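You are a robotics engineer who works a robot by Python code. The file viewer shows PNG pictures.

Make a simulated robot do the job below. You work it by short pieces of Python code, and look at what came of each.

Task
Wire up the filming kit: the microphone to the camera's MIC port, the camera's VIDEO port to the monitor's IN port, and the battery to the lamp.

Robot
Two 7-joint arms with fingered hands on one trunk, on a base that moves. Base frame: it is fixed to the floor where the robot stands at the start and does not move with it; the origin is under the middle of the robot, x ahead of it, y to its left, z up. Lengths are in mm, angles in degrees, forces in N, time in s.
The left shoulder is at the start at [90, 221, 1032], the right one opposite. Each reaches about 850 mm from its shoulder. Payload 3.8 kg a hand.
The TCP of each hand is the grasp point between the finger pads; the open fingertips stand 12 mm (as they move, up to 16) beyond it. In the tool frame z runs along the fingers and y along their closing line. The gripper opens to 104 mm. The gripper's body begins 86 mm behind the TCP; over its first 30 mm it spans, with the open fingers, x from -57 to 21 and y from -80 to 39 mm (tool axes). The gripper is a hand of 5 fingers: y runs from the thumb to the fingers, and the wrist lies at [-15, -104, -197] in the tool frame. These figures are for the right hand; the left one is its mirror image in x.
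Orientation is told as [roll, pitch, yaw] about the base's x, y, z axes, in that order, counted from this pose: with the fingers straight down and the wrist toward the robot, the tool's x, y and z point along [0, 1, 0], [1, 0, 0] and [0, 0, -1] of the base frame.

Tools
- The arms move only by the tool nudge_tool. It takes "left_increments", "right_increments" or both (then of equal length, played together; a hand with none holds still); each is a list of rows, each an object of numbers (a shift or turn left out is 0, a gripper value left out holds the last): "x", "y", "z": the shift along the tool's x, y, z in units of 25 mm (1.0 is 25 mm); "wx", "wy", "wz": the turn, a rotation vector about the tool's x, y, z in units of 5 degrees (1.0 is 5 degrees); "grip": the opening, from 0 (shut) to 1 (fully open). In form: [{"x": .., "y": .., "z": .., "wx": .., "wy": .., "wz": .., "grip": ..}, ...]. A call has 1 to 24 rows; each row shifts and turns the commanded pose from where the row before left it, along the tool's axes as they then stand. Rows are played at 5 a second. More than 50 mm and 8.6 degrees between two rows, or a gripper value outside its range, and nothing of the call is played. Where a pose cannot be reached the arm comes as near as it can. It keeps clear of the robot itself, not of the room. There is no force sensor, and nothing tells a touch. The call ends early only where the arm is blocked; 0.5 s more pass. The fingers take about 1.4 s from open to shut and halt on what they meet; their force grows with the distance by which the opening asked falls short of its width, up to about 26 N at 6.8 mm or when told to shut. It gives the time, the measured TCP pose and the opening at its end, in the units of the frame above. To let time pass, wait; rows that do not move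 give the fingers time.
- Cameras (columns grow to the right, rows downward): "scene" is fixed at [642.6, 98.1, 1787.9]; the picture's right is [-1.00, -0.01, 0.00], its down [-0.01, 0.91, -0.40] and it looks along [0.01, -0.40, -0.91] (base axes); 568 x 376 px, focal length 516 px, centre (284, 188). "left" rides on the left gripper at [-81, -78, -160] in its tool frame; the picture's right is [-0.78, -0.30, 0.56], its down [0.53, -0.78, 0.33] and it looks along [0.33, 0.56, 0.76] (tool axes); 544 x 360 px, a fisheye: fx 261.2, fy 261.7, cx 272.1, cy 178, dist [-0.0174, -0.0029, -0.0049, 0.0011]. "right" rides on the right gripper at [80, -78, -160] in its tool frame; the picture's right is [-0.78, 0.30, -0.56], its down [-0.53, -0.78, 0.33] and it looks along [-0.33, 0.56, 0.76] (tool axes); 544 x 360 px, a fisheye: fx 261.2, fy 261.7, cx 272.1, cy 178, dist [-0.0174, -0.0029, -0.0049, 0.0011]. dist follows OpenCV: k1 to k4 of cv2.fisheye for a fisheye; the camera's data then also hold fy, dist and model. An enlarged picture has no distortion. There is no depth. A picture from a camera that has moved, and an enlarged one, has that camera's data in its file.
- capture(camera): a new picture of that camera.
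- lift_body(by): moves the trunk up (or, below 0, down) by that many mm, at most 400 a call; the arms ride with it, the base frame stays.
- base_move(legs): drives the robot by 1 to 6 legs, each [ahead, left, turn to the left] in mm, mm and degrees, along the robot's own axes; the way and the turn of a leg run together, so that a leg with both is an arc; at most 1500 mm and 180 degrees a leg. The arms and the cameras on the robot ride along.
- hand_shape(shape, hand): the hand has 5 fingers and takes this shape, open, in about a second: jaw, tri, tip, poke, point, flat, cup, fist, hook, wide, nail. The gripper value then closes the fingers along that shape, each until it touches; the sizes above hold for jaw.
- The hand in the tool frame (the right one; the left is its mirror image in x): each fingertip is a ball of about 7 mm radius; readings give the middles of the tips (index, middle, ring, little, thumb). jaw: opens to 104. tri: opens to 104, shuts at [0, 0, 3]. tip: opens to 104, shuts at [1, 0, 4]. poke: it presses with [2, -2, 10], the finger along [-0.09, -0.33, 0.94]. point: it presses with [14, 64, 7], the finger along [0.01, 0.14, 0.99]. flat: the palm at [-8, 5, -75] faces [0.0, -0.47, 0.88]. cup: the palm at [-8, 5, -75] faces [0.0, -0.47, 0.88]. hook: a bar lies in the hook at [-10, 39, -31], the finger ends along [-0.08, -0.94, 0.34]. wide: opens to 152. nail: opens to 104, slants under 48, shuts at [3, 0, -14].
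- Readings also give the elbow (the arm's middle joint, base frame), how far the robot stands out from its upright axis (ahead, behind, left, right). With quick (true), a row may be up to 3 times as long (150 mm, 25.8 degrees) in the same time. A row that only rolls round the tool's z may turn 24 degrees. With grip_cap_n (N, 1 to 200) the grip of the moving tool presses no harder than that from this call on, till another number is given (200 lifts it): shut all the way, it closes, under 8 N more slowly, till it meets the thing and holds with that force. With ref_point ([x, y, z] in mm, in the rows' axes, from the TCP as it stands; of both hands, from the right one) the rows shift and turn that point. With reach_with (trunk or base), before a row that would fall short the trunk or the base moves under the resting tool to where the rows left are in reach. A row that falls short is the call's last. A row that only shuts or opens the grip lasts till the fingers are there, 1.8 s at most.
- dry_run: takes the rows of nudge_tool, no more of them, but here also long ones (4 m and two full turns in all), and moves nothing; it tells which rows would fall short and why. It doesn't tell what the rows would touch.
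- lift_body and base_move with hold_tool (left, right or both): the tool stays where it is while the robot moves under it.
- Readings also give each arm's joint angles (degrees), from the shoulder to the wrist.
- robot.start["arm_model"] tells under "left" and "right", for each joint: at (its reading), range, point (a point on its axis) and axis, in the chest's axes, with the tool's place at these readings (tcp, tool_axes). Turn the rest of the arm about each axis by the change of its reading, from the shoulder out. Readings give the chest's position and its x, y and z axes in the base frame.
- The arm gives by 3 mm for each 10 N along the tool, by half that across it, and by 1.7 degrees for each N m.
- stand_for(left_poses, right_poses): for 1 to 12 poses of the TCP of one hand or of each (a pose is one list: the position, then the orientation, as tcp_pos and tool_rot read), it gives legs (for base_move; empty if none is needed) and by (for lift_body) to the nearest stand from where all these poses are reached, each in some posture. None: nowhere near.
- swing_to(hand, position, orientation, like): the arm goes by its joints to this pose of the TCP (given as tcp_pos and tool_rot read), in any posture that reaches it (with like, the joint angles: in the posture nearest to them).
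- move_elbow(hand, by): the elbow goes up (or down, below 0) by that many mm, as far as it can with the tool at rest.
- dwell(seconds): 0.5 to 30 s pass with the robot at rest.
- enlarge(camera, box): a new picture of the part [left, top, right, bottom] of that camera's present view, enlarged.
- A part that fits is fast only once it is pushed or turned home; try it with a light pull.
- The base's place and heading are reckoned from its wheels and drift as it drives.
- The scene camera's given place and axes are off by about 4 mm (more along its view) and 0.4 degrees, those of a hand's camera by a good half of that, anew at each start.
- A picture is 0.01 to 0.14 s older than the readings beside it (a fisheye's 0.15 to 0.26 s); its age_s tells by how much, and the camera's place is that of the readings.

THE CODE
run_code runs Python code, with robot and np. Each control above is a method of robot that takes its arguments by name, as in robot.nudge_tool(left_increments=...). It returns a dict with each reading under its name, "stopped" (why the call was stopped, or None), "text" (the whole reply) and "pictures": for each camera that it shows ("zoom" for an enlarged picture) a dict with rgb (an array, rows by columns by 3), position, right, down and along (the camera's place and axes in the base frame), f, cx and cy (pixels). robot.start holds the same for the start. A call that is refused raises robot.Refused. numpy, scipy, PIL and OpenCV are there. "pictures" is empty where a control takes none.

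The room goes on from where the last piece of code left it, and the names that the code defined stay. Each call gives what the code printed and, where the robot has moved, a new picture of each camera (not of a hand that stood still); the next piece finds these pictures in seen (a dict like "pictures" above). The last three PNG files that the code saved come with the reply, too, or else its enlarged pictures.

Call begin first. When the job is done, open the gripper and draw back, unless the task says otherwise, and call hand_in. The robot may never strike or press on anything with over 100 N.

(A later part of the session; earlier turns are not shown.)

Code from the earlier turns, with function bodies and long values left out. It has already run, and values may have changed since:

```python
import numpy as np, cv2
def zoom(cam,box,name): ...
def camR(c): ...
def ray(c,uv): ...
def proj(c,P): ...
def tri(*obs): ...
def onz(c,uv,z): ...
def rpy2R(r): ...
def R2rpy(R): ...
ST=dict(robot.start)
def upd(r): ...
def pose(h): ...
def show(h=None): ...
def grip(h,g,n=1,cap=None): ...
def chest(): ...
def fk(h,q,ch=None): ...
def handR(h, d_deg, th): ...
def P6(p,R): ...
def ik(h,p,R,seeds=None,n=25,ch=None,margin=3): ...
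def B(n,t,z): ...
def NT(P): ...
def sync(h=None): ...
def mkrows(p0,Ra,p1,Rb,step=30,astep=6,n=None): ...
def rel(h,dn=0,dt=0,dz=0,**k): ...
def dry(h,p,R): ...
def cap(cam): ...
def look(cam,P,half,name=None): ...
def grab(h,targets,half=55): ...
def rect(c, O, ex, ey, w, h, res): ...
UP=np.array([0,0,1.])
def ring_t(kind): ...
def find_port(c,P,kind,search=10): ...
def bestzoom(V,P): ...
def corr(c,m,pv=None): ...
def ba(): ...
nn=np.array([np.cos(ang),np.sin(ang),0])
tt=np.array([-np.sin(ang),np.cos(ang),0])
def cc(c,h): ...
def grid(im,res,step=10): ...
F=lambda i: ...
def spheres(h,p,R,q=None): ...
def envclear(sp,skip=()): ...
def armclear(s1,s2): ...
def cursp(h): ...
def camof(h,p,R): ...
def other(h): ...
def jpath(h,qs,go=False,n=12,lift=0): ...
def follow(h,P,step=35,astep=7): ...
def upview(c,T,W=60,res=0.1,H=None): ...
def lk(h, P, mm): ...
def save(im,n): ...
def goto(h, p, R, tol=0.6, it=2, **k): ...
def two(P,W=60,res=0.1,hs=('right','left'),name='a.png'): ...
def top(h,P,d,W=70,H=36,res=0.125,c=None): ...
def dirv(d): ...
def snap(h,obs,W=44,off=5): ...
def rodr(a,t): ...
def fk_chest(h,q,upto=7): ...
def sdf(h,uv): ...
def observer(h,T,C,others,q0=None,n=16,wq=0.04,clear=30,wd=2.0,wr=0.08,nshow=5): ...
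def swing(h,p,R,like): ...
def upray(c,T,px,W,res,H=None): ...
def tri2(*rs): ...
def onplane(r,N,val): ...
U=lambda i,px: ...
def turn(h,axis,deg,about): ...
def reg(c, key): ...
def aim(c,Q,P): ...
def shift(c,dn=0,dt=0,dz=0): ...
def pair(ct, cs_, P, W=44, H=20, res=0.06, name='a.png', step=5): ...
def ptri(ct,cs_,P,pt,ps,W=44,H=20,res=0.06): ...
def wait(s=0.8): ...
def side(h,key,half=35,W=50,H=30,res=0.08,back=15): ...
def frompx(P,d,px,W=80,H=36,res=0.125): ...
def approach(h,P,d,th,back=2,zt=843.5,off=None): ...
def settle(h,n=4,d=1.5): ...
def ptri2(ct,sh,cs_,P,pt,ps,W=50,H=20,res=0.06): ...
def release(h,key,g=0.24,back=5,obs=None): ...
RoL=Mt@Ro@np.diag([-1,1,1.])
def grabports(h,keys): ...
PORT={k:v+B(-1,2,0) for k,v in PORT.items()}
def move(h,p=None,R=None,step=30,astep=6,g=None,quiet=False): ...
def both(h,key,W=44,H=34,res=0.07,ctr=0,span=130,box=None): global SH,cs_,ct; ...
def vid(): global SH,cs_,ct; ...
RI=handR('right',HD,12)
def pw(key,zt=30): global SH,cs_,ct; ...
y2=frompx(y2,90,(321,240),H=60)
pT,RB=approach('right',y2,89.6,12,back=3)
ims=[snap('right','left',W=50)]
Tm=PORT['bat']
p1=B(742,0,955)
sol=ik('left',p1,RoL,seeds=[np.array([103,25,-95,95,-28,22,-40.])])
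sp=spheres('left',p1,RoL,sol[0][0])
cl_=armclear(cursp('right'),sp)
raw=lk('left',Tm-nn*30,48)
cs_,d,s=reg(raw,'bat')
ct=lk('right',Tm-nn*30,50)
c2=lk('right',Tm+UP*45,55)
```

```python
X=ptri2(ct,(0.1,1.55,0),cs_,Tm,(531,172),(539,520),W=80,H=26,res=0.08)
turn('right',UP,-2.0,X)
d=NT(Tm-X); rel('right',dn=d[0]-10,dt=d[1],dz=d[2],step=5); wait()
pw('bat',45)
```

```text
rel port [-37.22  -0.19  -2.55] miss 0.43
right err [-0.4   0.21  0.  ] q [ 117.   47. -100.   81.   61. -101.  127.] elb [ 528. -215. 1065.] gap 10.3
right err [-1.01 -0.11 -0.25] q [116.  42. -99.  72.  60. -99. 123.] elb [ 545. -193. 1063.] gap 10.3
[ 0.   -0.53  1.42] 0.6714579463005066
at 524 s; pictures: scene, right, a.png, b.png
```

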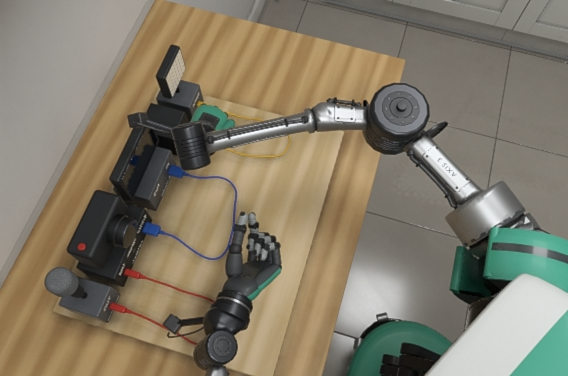

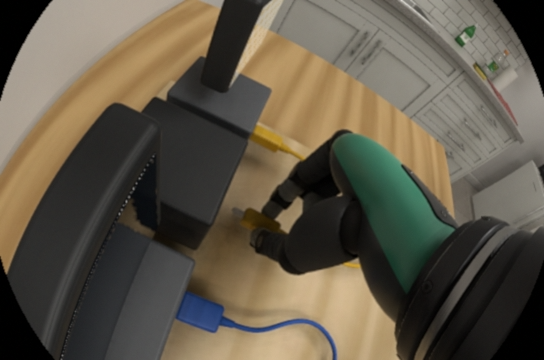

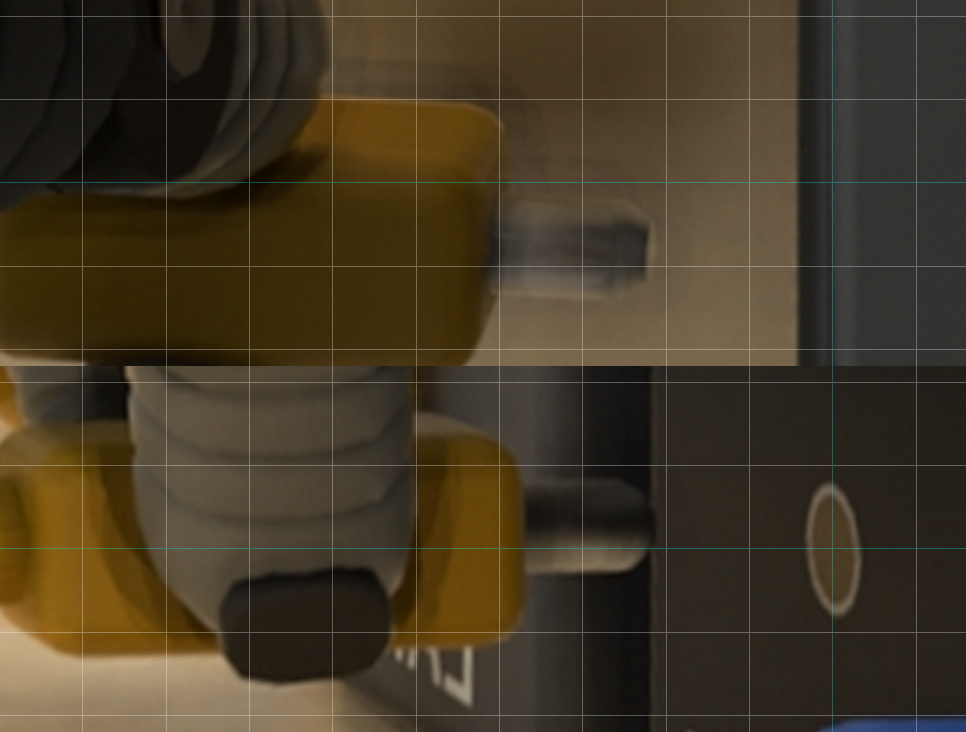

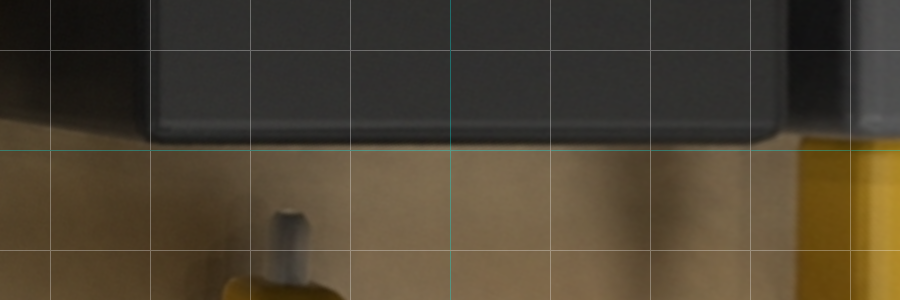

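```python
X=ptri2(ct,(-0.5,2.15,0),cs_,Tm,(655,250),(657,525),W=50,H=22,res=0.06)
turn('right',UP,2.2,X)
d=NT(Tm-X); rel('right',dn=d[0]-6,dt=d[1]*0.85,dz=d[2]*0.85,step=2); wait()
pw('bat',45)
```

```text
rel port [-10.59  -1.07   1.36] miss 0.45
right err [-2.37 -1.14 -0.45] q [ 117.   43. -101.   74.   61.  -98.  122.] elb [ 542. -199. 1068.] gap 10.3
right err [-1.72  0.32  0.71] q [ 116.   42. -101.   72.   61.  -97.  122.] elb [ 547. -194. 1066.] gap 10.2
[ 0.   -0.53  1.42] 0.6499375104904175
at 527 s; pictures: scene, right, a.png, b.png
```

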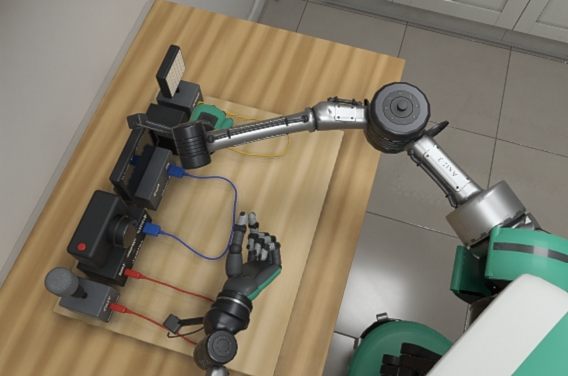

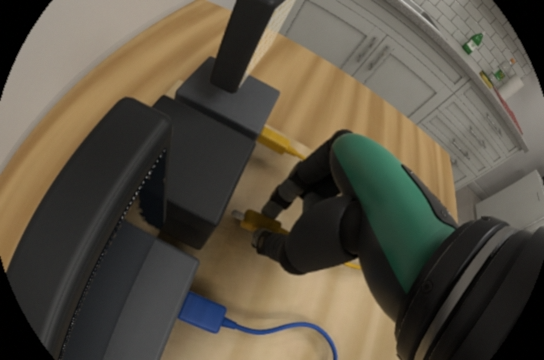

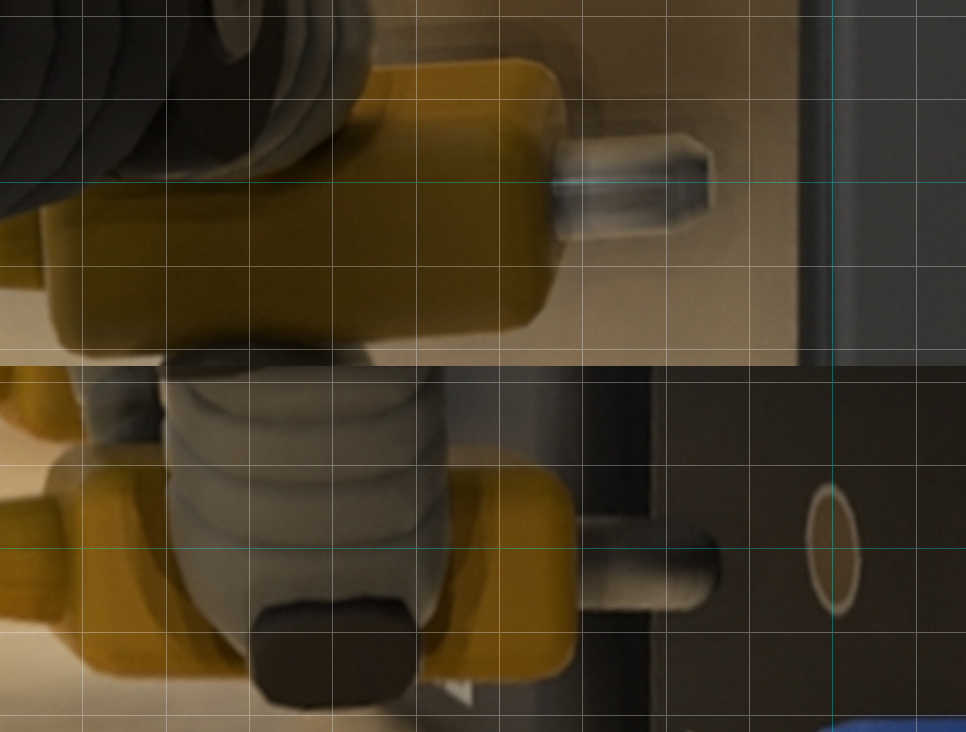

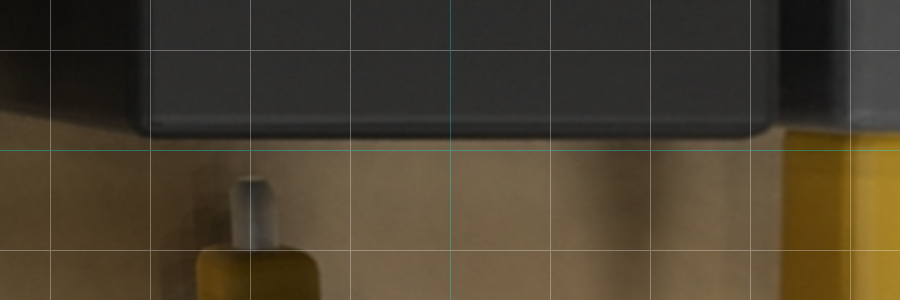

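```python
rel('right',dn=3.5,dz=0.5,step=1.5); wait(); pw('bat',45)
```

```text
right err [-1.32  1.26 -0.79] q [ 116.   41. -101.   70.   61.  -97.  121.] elb [ 549. -190. 1068.] gap 10.2
[ 0.   -0.53  1.27] 0.5962293744087219
at 528 s; pictures: scene, right, a.png, b.png
```

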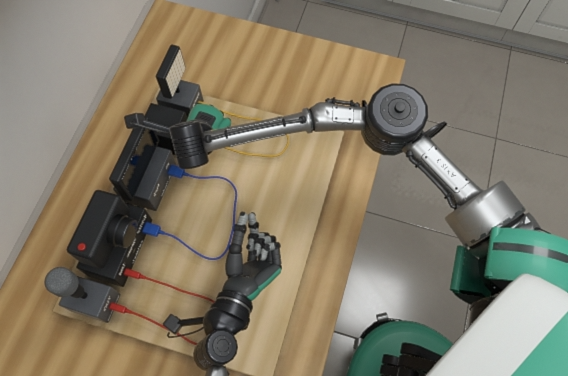

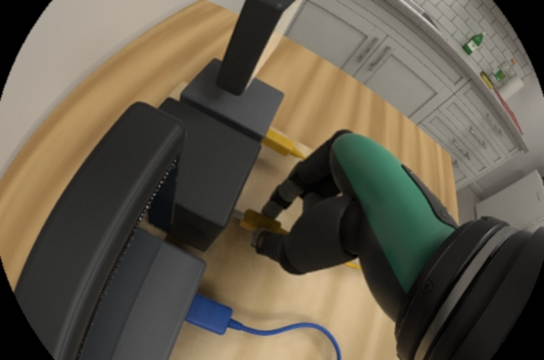

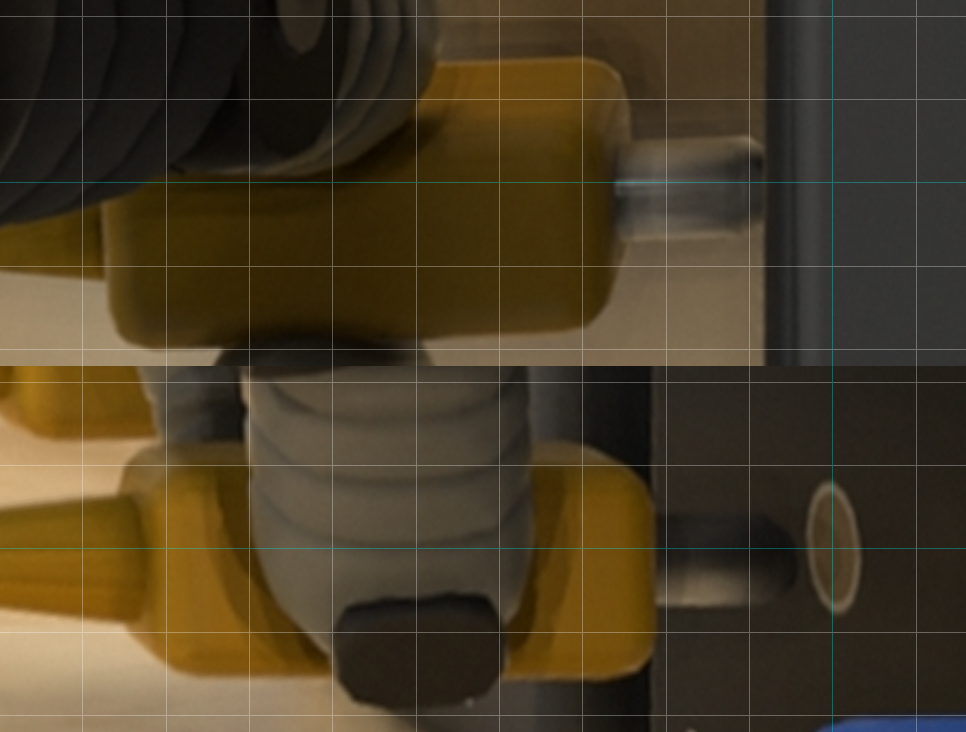

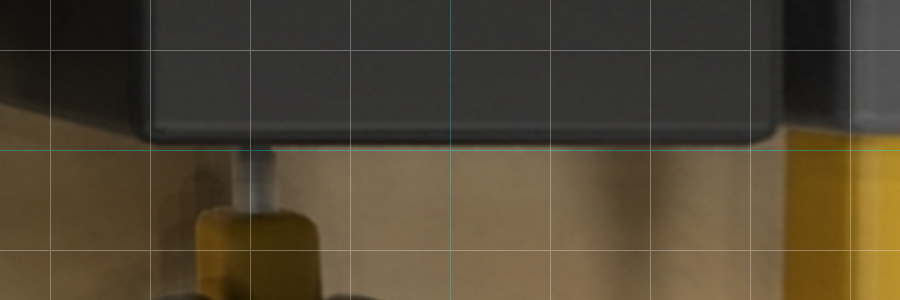

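```python
rel('right',dn=1,dt=-0.7,dz=0.3,step=1); wait(0.5)
rel('right',dn=3,step=1); wait(0.6); ims=[side('left','bat',H=24)]
rel('right',dn=3.5,step=1); wait(0.6); ims.append(side('left','bat',H=24))
save(np.vstack(ims),'a.png')
c=lk('right',Tm-nn*18,36); save(grid(rect(c,Tm-nn*20,nn,-tt,56,30,0.08),0.08,5),'b.png')
```

```text
right err [-1.54 -1.78 -0.79] q [ 116.   41. -101.   70.   61.  -97.  121.] elb [ 549. -191. 1065.] gap 10.2
right err [-1.33 -1.36 -0.29] q [ 116.   40. -101.   69.   61.  -96.  120.] elb [ 549. -187. 1065.] gap 10.2
right err [-2.37  0.2  -0.59] q [ 116.   40. -100.   68.   61.  -96.  120.] elb [ 551. -183. 1065.] gap 10.2
at 533 s; pictures: scene, right, a.png, b.png
```

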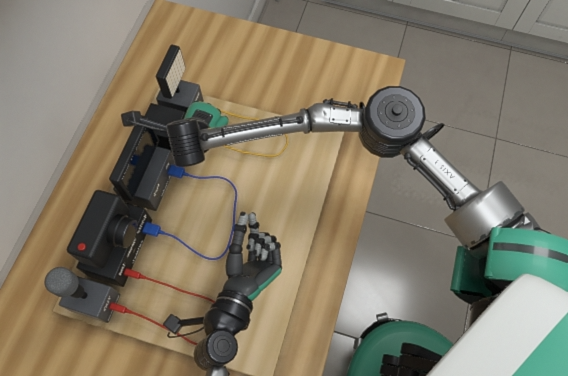

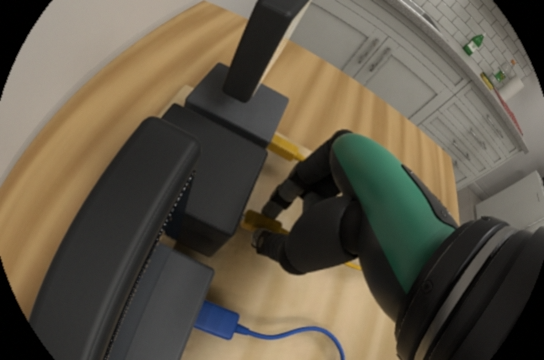

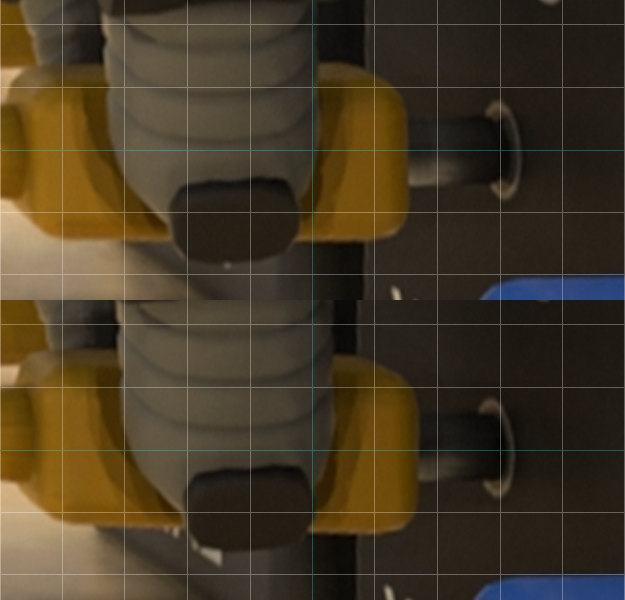

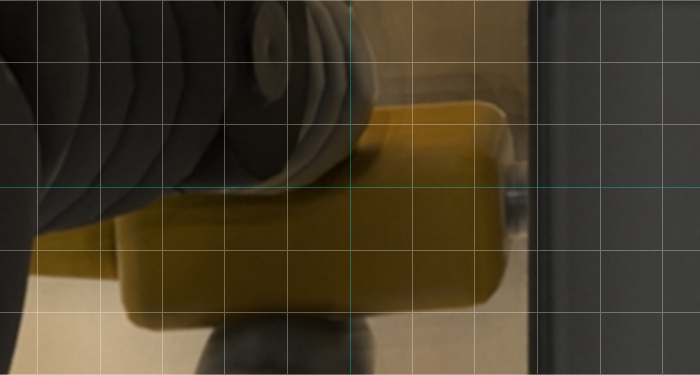

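```python
def topv(key):
    P=PORT[key]; c=lk('right',P-nn*18,36); return grid(rect(c,P-nn*15,nn,-tt,50,24,0.08),0.08,5)
rel('right',dn=1.5,dt=1.4,dz=-0.7,step=1); wait(0.6); ims=[np.hstack([side('left','bat',H=24),topv('bat')])]
grip('right',0,n=2,cap=16)
for d in (2.5,2):
    rel('right',dn=d,dz=-0.25,step=1); wait(0.6); ims.append(np.hstack([side('left','bat',H=24),topv('bat')]))
save(np.vstack(ims),'a.png')
```

```text
right err [-3.94 -0.6  -0.99] q [ 116.   39. -100.   68.   60.  -96.  120.] elb [ 555. -184. 1064.] gap 10.3
right err [-5.08 -0.62  0.96] q [ 115.   39. -100.   67.   60.  -96.  120.] elb [ 553. -183. 1064.] gap 9.4
right err [-5.14 -1.19  0.11] q [ 115.   38. -100.   66.   60.  -96.  119.] elb [ 557. -181. 1062.] gap 9.4
at 538 s; pictures: scene, right, a.png
```

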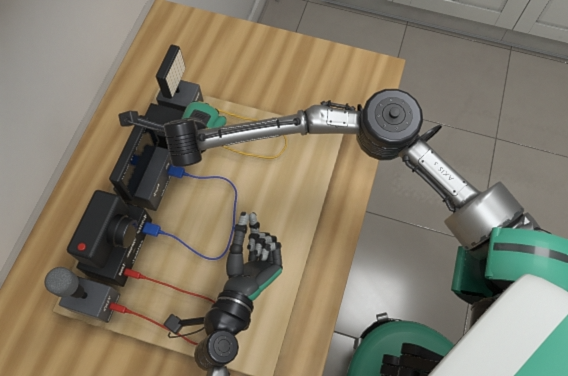

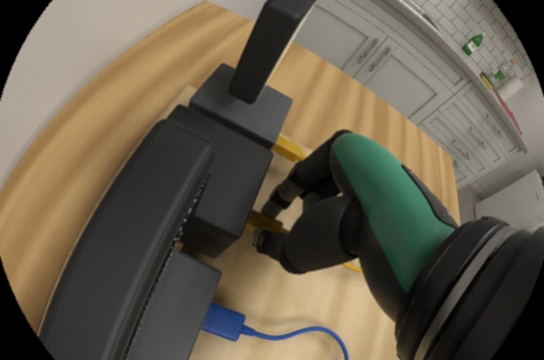

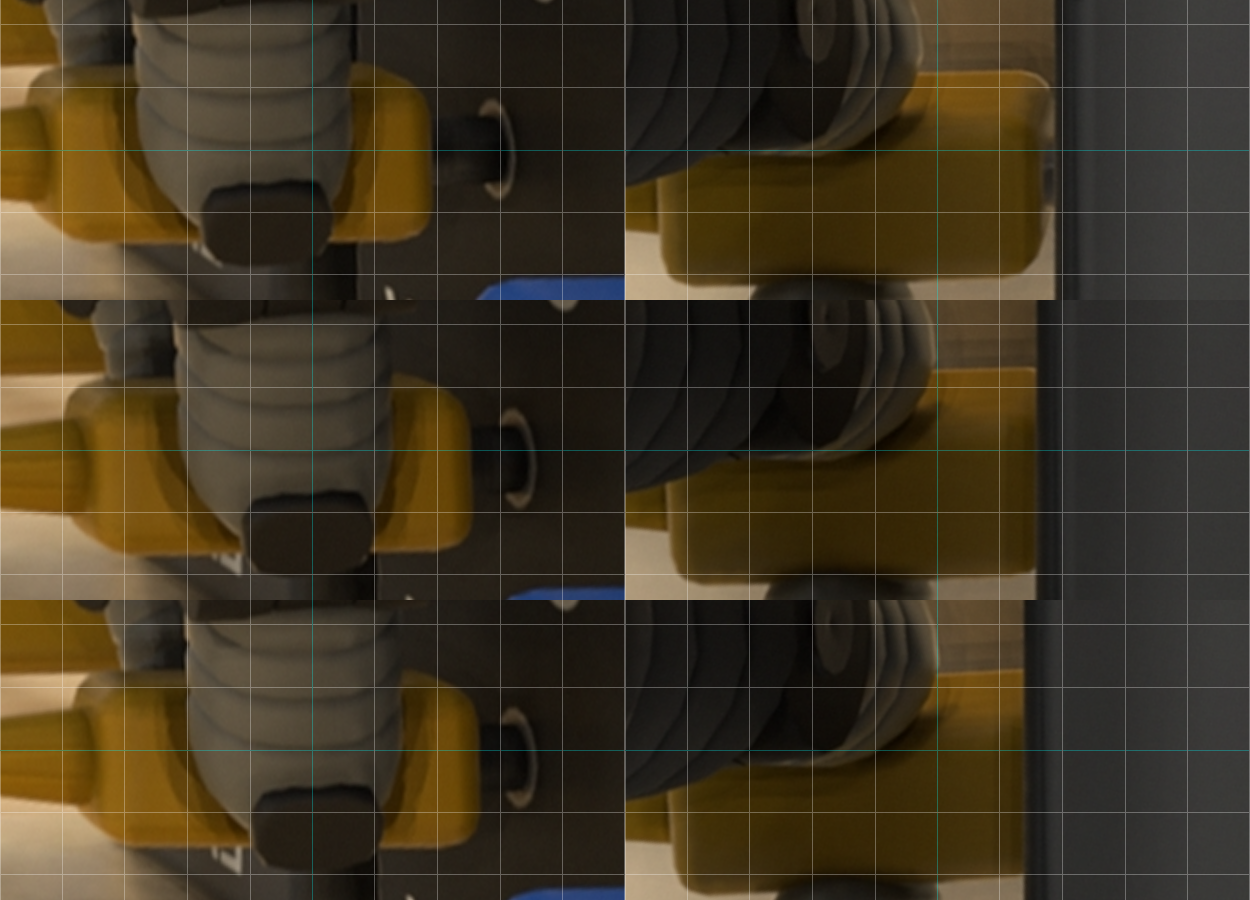

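```python
ims=[]
for d,t_ in ((1.5,0.7),(1.5,0.2),(1.5,0),(1.2,0)):
    rel('right',dn=d,dt=t_,dz=-0.1,step=1); wait(0.6); ims.append(np.hstack([side('left','bat',H=22),topv('bat')[:275]]))
save(np.vstack(ims),'a.png')
```

```text
right err [-6.23 -1.88  0.61] q [ 115.   38. -100.   65.   60.  -96.  119.] elb [ 555. -179. 1064.] gap 9.1
right err [-4.58 -1.78  0.81] q [ 115.   37. -100.   64.   60.  -96.  119.] elb [ 556. -175. 1064.] gap 9.0
right err [-5.92 -1.63  0.91] q [ 115.   37. -100.   64.   60.  -96.  119.] elb [ 558. -174. 1064.] gap 9.0
right err [-6.77 -0.69  1.21] q [ 115.   37. -100.   64.   60.  -96.  119.] elb [ 556. -174. 1064.] gap 9.0
at 543 s; pictures: scene, right, a.png
```

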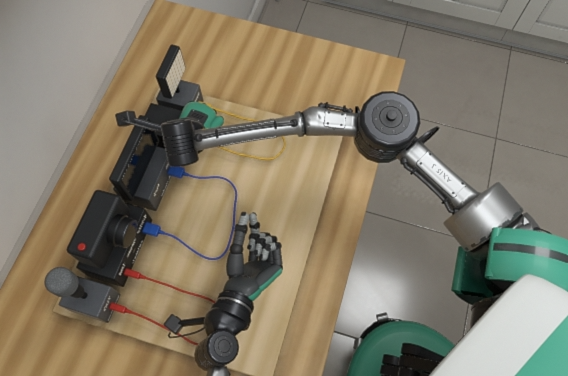

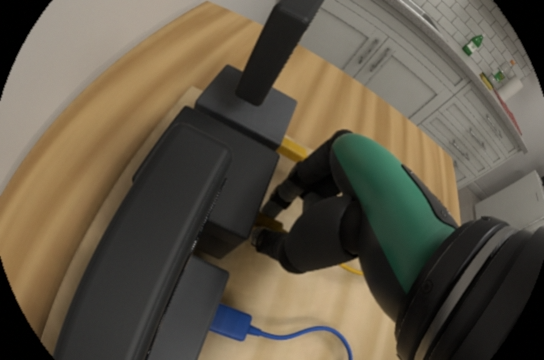

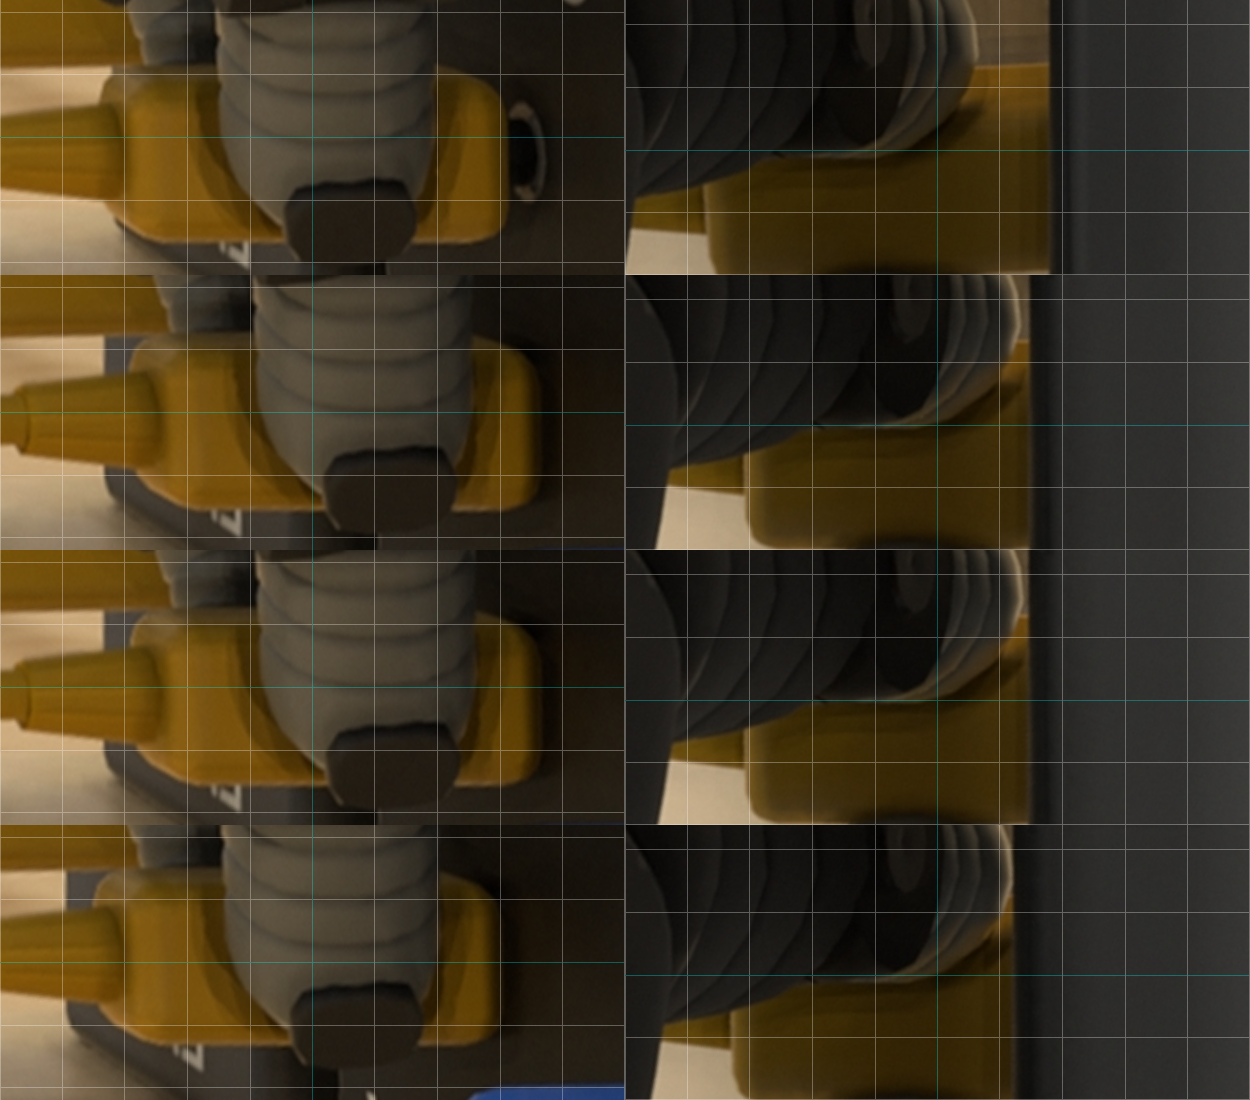

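```python
release('right','bat',g=0.25,back=5.5)
move('left',B(730,120,975),RoL); move('left',B(680,330,1020),RoL)
wait()
ims=[]
for k in ('bat','lamp'):
    P=PORT[k]-nn*15; c=lk('right',P,35); ims.append(grid(rect(c,P,-tt,-nn,50,56,0.11),0.11))
save(np.hstack(ims),'b.png')
```

```text
right err [-2.12 -0.63  0.91] q [ 115.   38. -100.   65.   60.  -96.  119.] elb [ 558. -177. 1063.] gap 9.1
right err [-1.66 -1.08  0.51] q [ 115.   38. -100.   66.   60.  -96.  120.] elb [ 555. -180. 1060.] gap 10.4
right err [-1.53  0.84 -0.29] q [ 124.   48. -101.   83.   64. -104.  123.] elb [ 523. -218. 1081.] gap 26.6
left err [-5.07  2.05  0.2 ] q [102.  48. -90. 111. -27.  31. -41.] elb [ 525.  618. 1017.] gap 10.3
left err [-3.36  1.32  2.1 ] q [ 99.  85. -80. 118. -17.  60. -49.] elb [ 366.  709. 1034.] gap 10.3
at 557 s; pictures: scene, right, left, a.png, b.png
```

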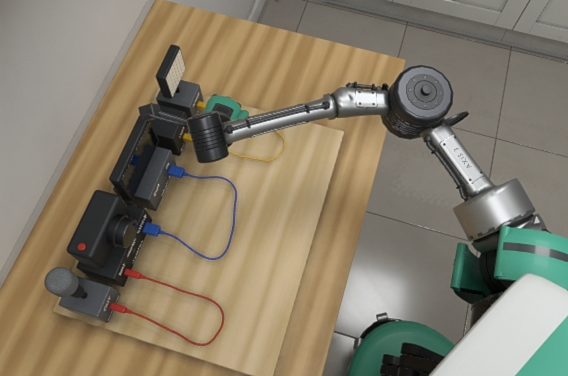

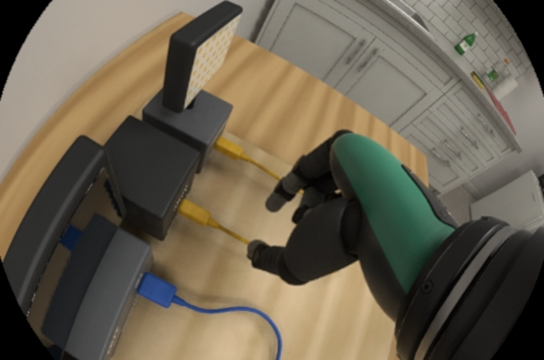

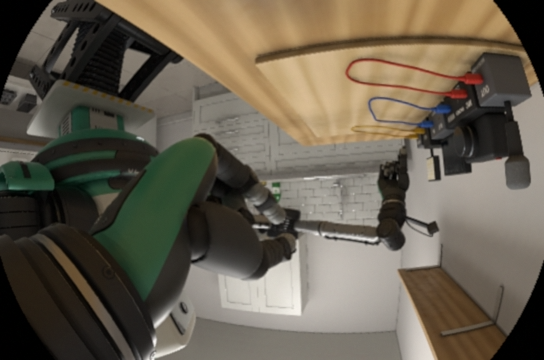

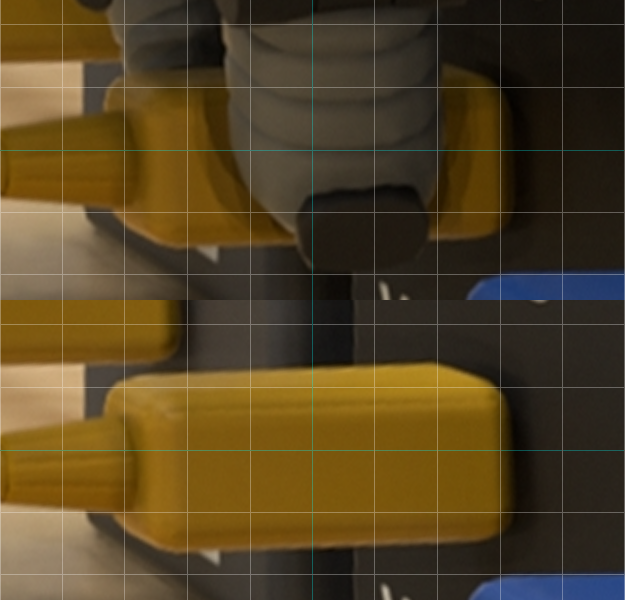

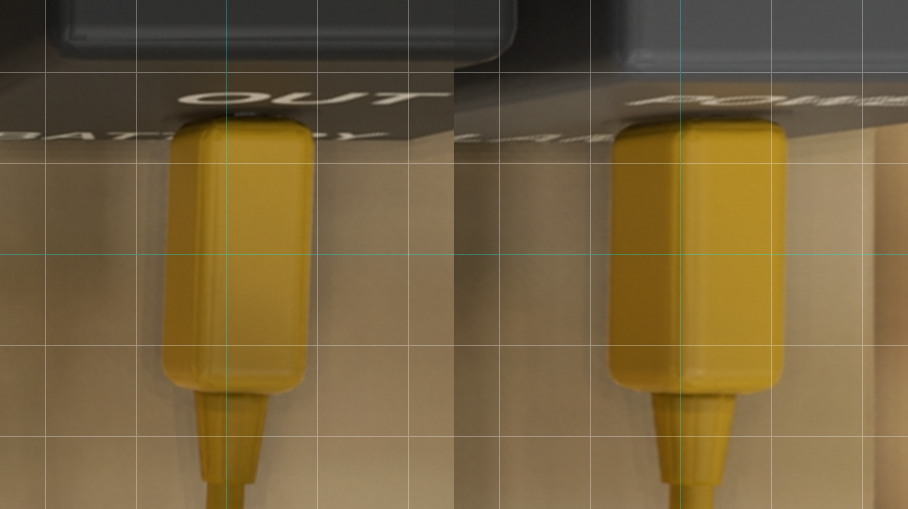

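```python
move('right',B(850,-20,960),handR('right',10,12)); wait()
ims=[]
for k in ('micout','mic','video','min'):
    P=PORT[k]-nn*15; c=lk('right',P,35); ims.append(grid(rect(c,P,-tt,-nn,44,56,0.14),0.14))
save(np.hstack(ims),'b.png')
move('right',B(740,-130,1000),handR('right',55,12)); 
grip('right',1,n=2,cap=200); grip('left',1,n=2)
upd(robot.dwell(seconds=3))
c=lk('right',B(930,-20,870),290); save(rect(c,B(937,-25,880),-tt,-UP,520,150,0.45),'a.png')
zoom('scene',[30,40,350,360],'c.png')
print(envclear(cursp('left')),envclear(cursp('right')),ST['left_finger_gap'],ST['right_finger_gap'])
```

```text
right err [-3.84 -0.72  0.  ] q [ 124.   42.  -95.   96.   66. -102.  115.] elb [ 532. -198. 1109.] gap 26.6
right err [-2.04  1.3  -1.2 ] q [128.  84. -86. 118.  81. -80.  57.] elb [ 363. -310. 1063.] gap 26.6
(np.float64(119.0), (2, 10)) (np.float64(151.2), (4, 10)) 98.3 94.6
at 580 s; pictures: scene, right, left, b.png, a.png, c.png
```

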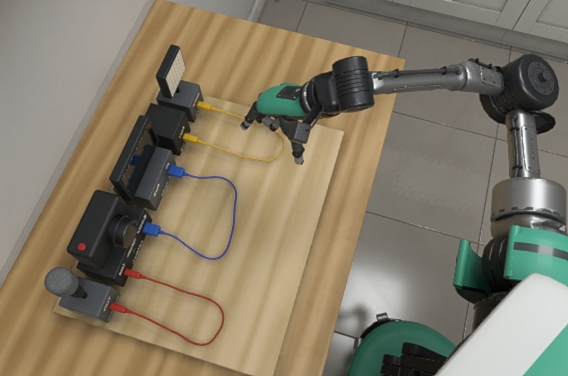

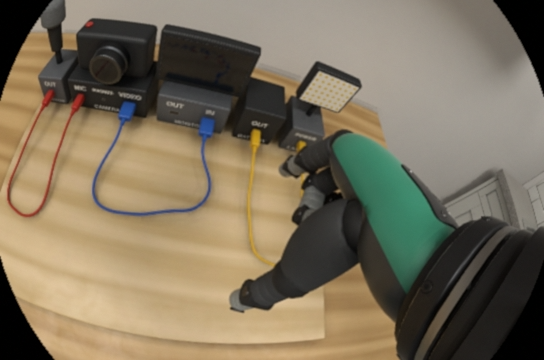

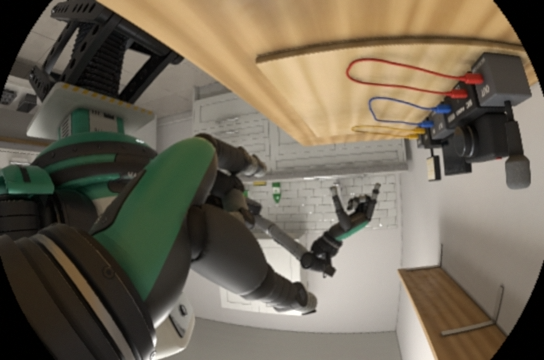

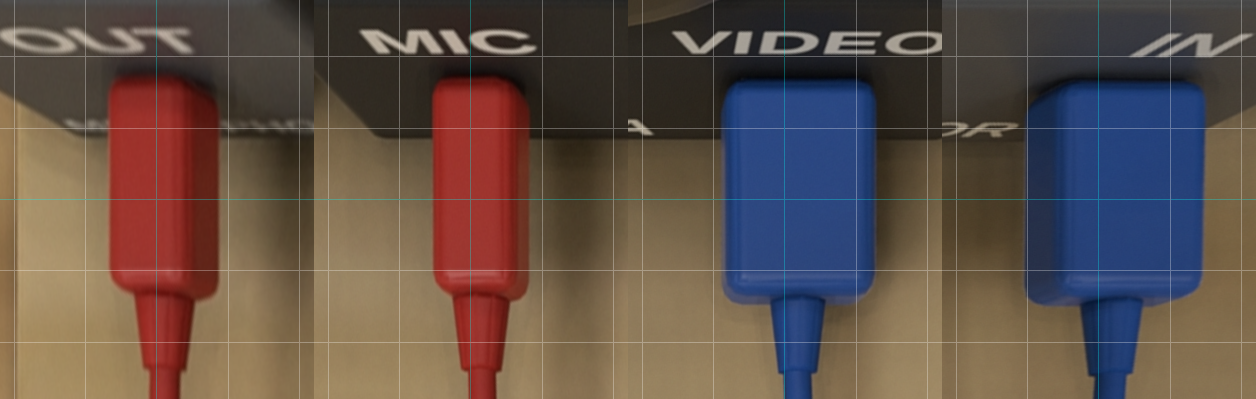

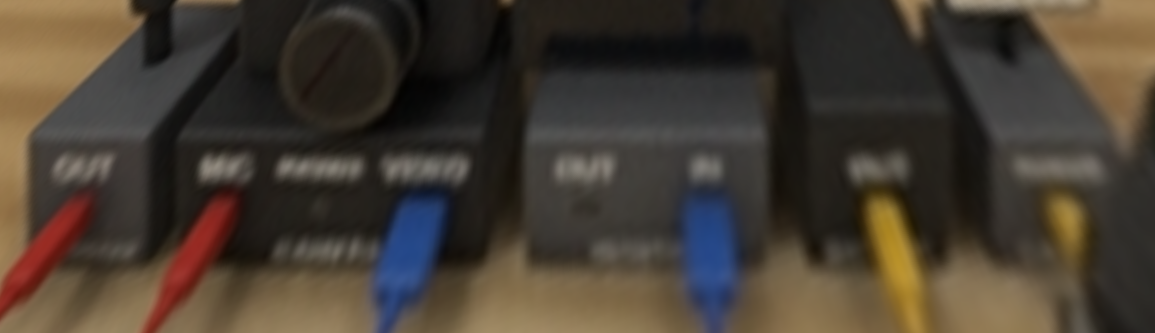

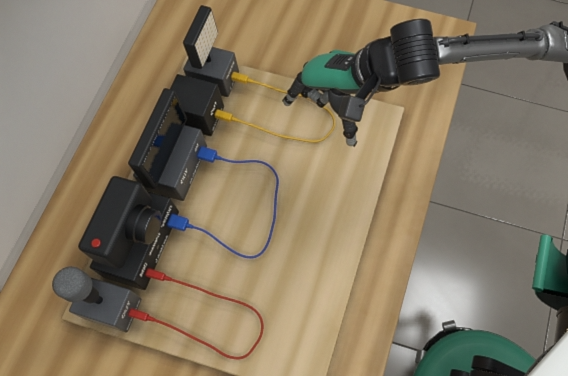

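```python
rel('right',dz=40)
upd(robot.base_move(legs=[[-200,0,0]])); sync(); upd(robot.dwell(seconds=2))
zoom('scene',[30,40,350,360],'c.png')
```

```text
right err [-1.79 -1.34 -0.6 ] q [130.  81. -83. 114.  84. -86.  56.] elb [ 376. -307. 1071.] gap 94.6
at 589 s; pictures: scene, right, left, c.png
```

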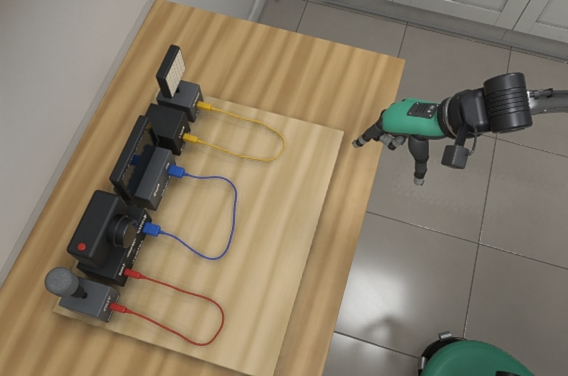

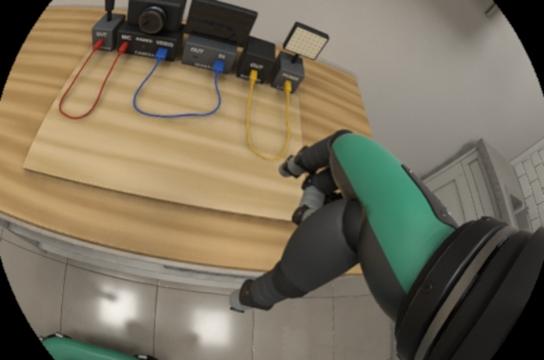

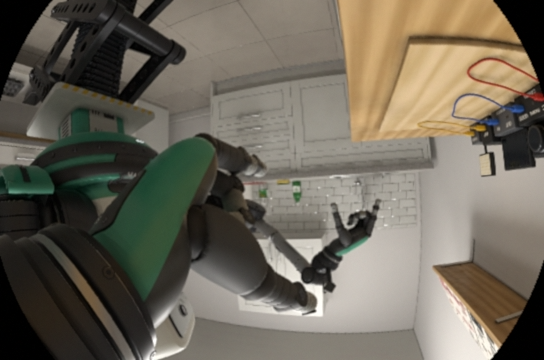

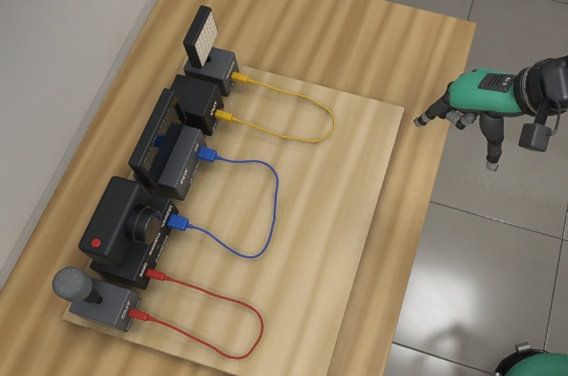

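Request:
hand_in()

```text
Handed in.
```

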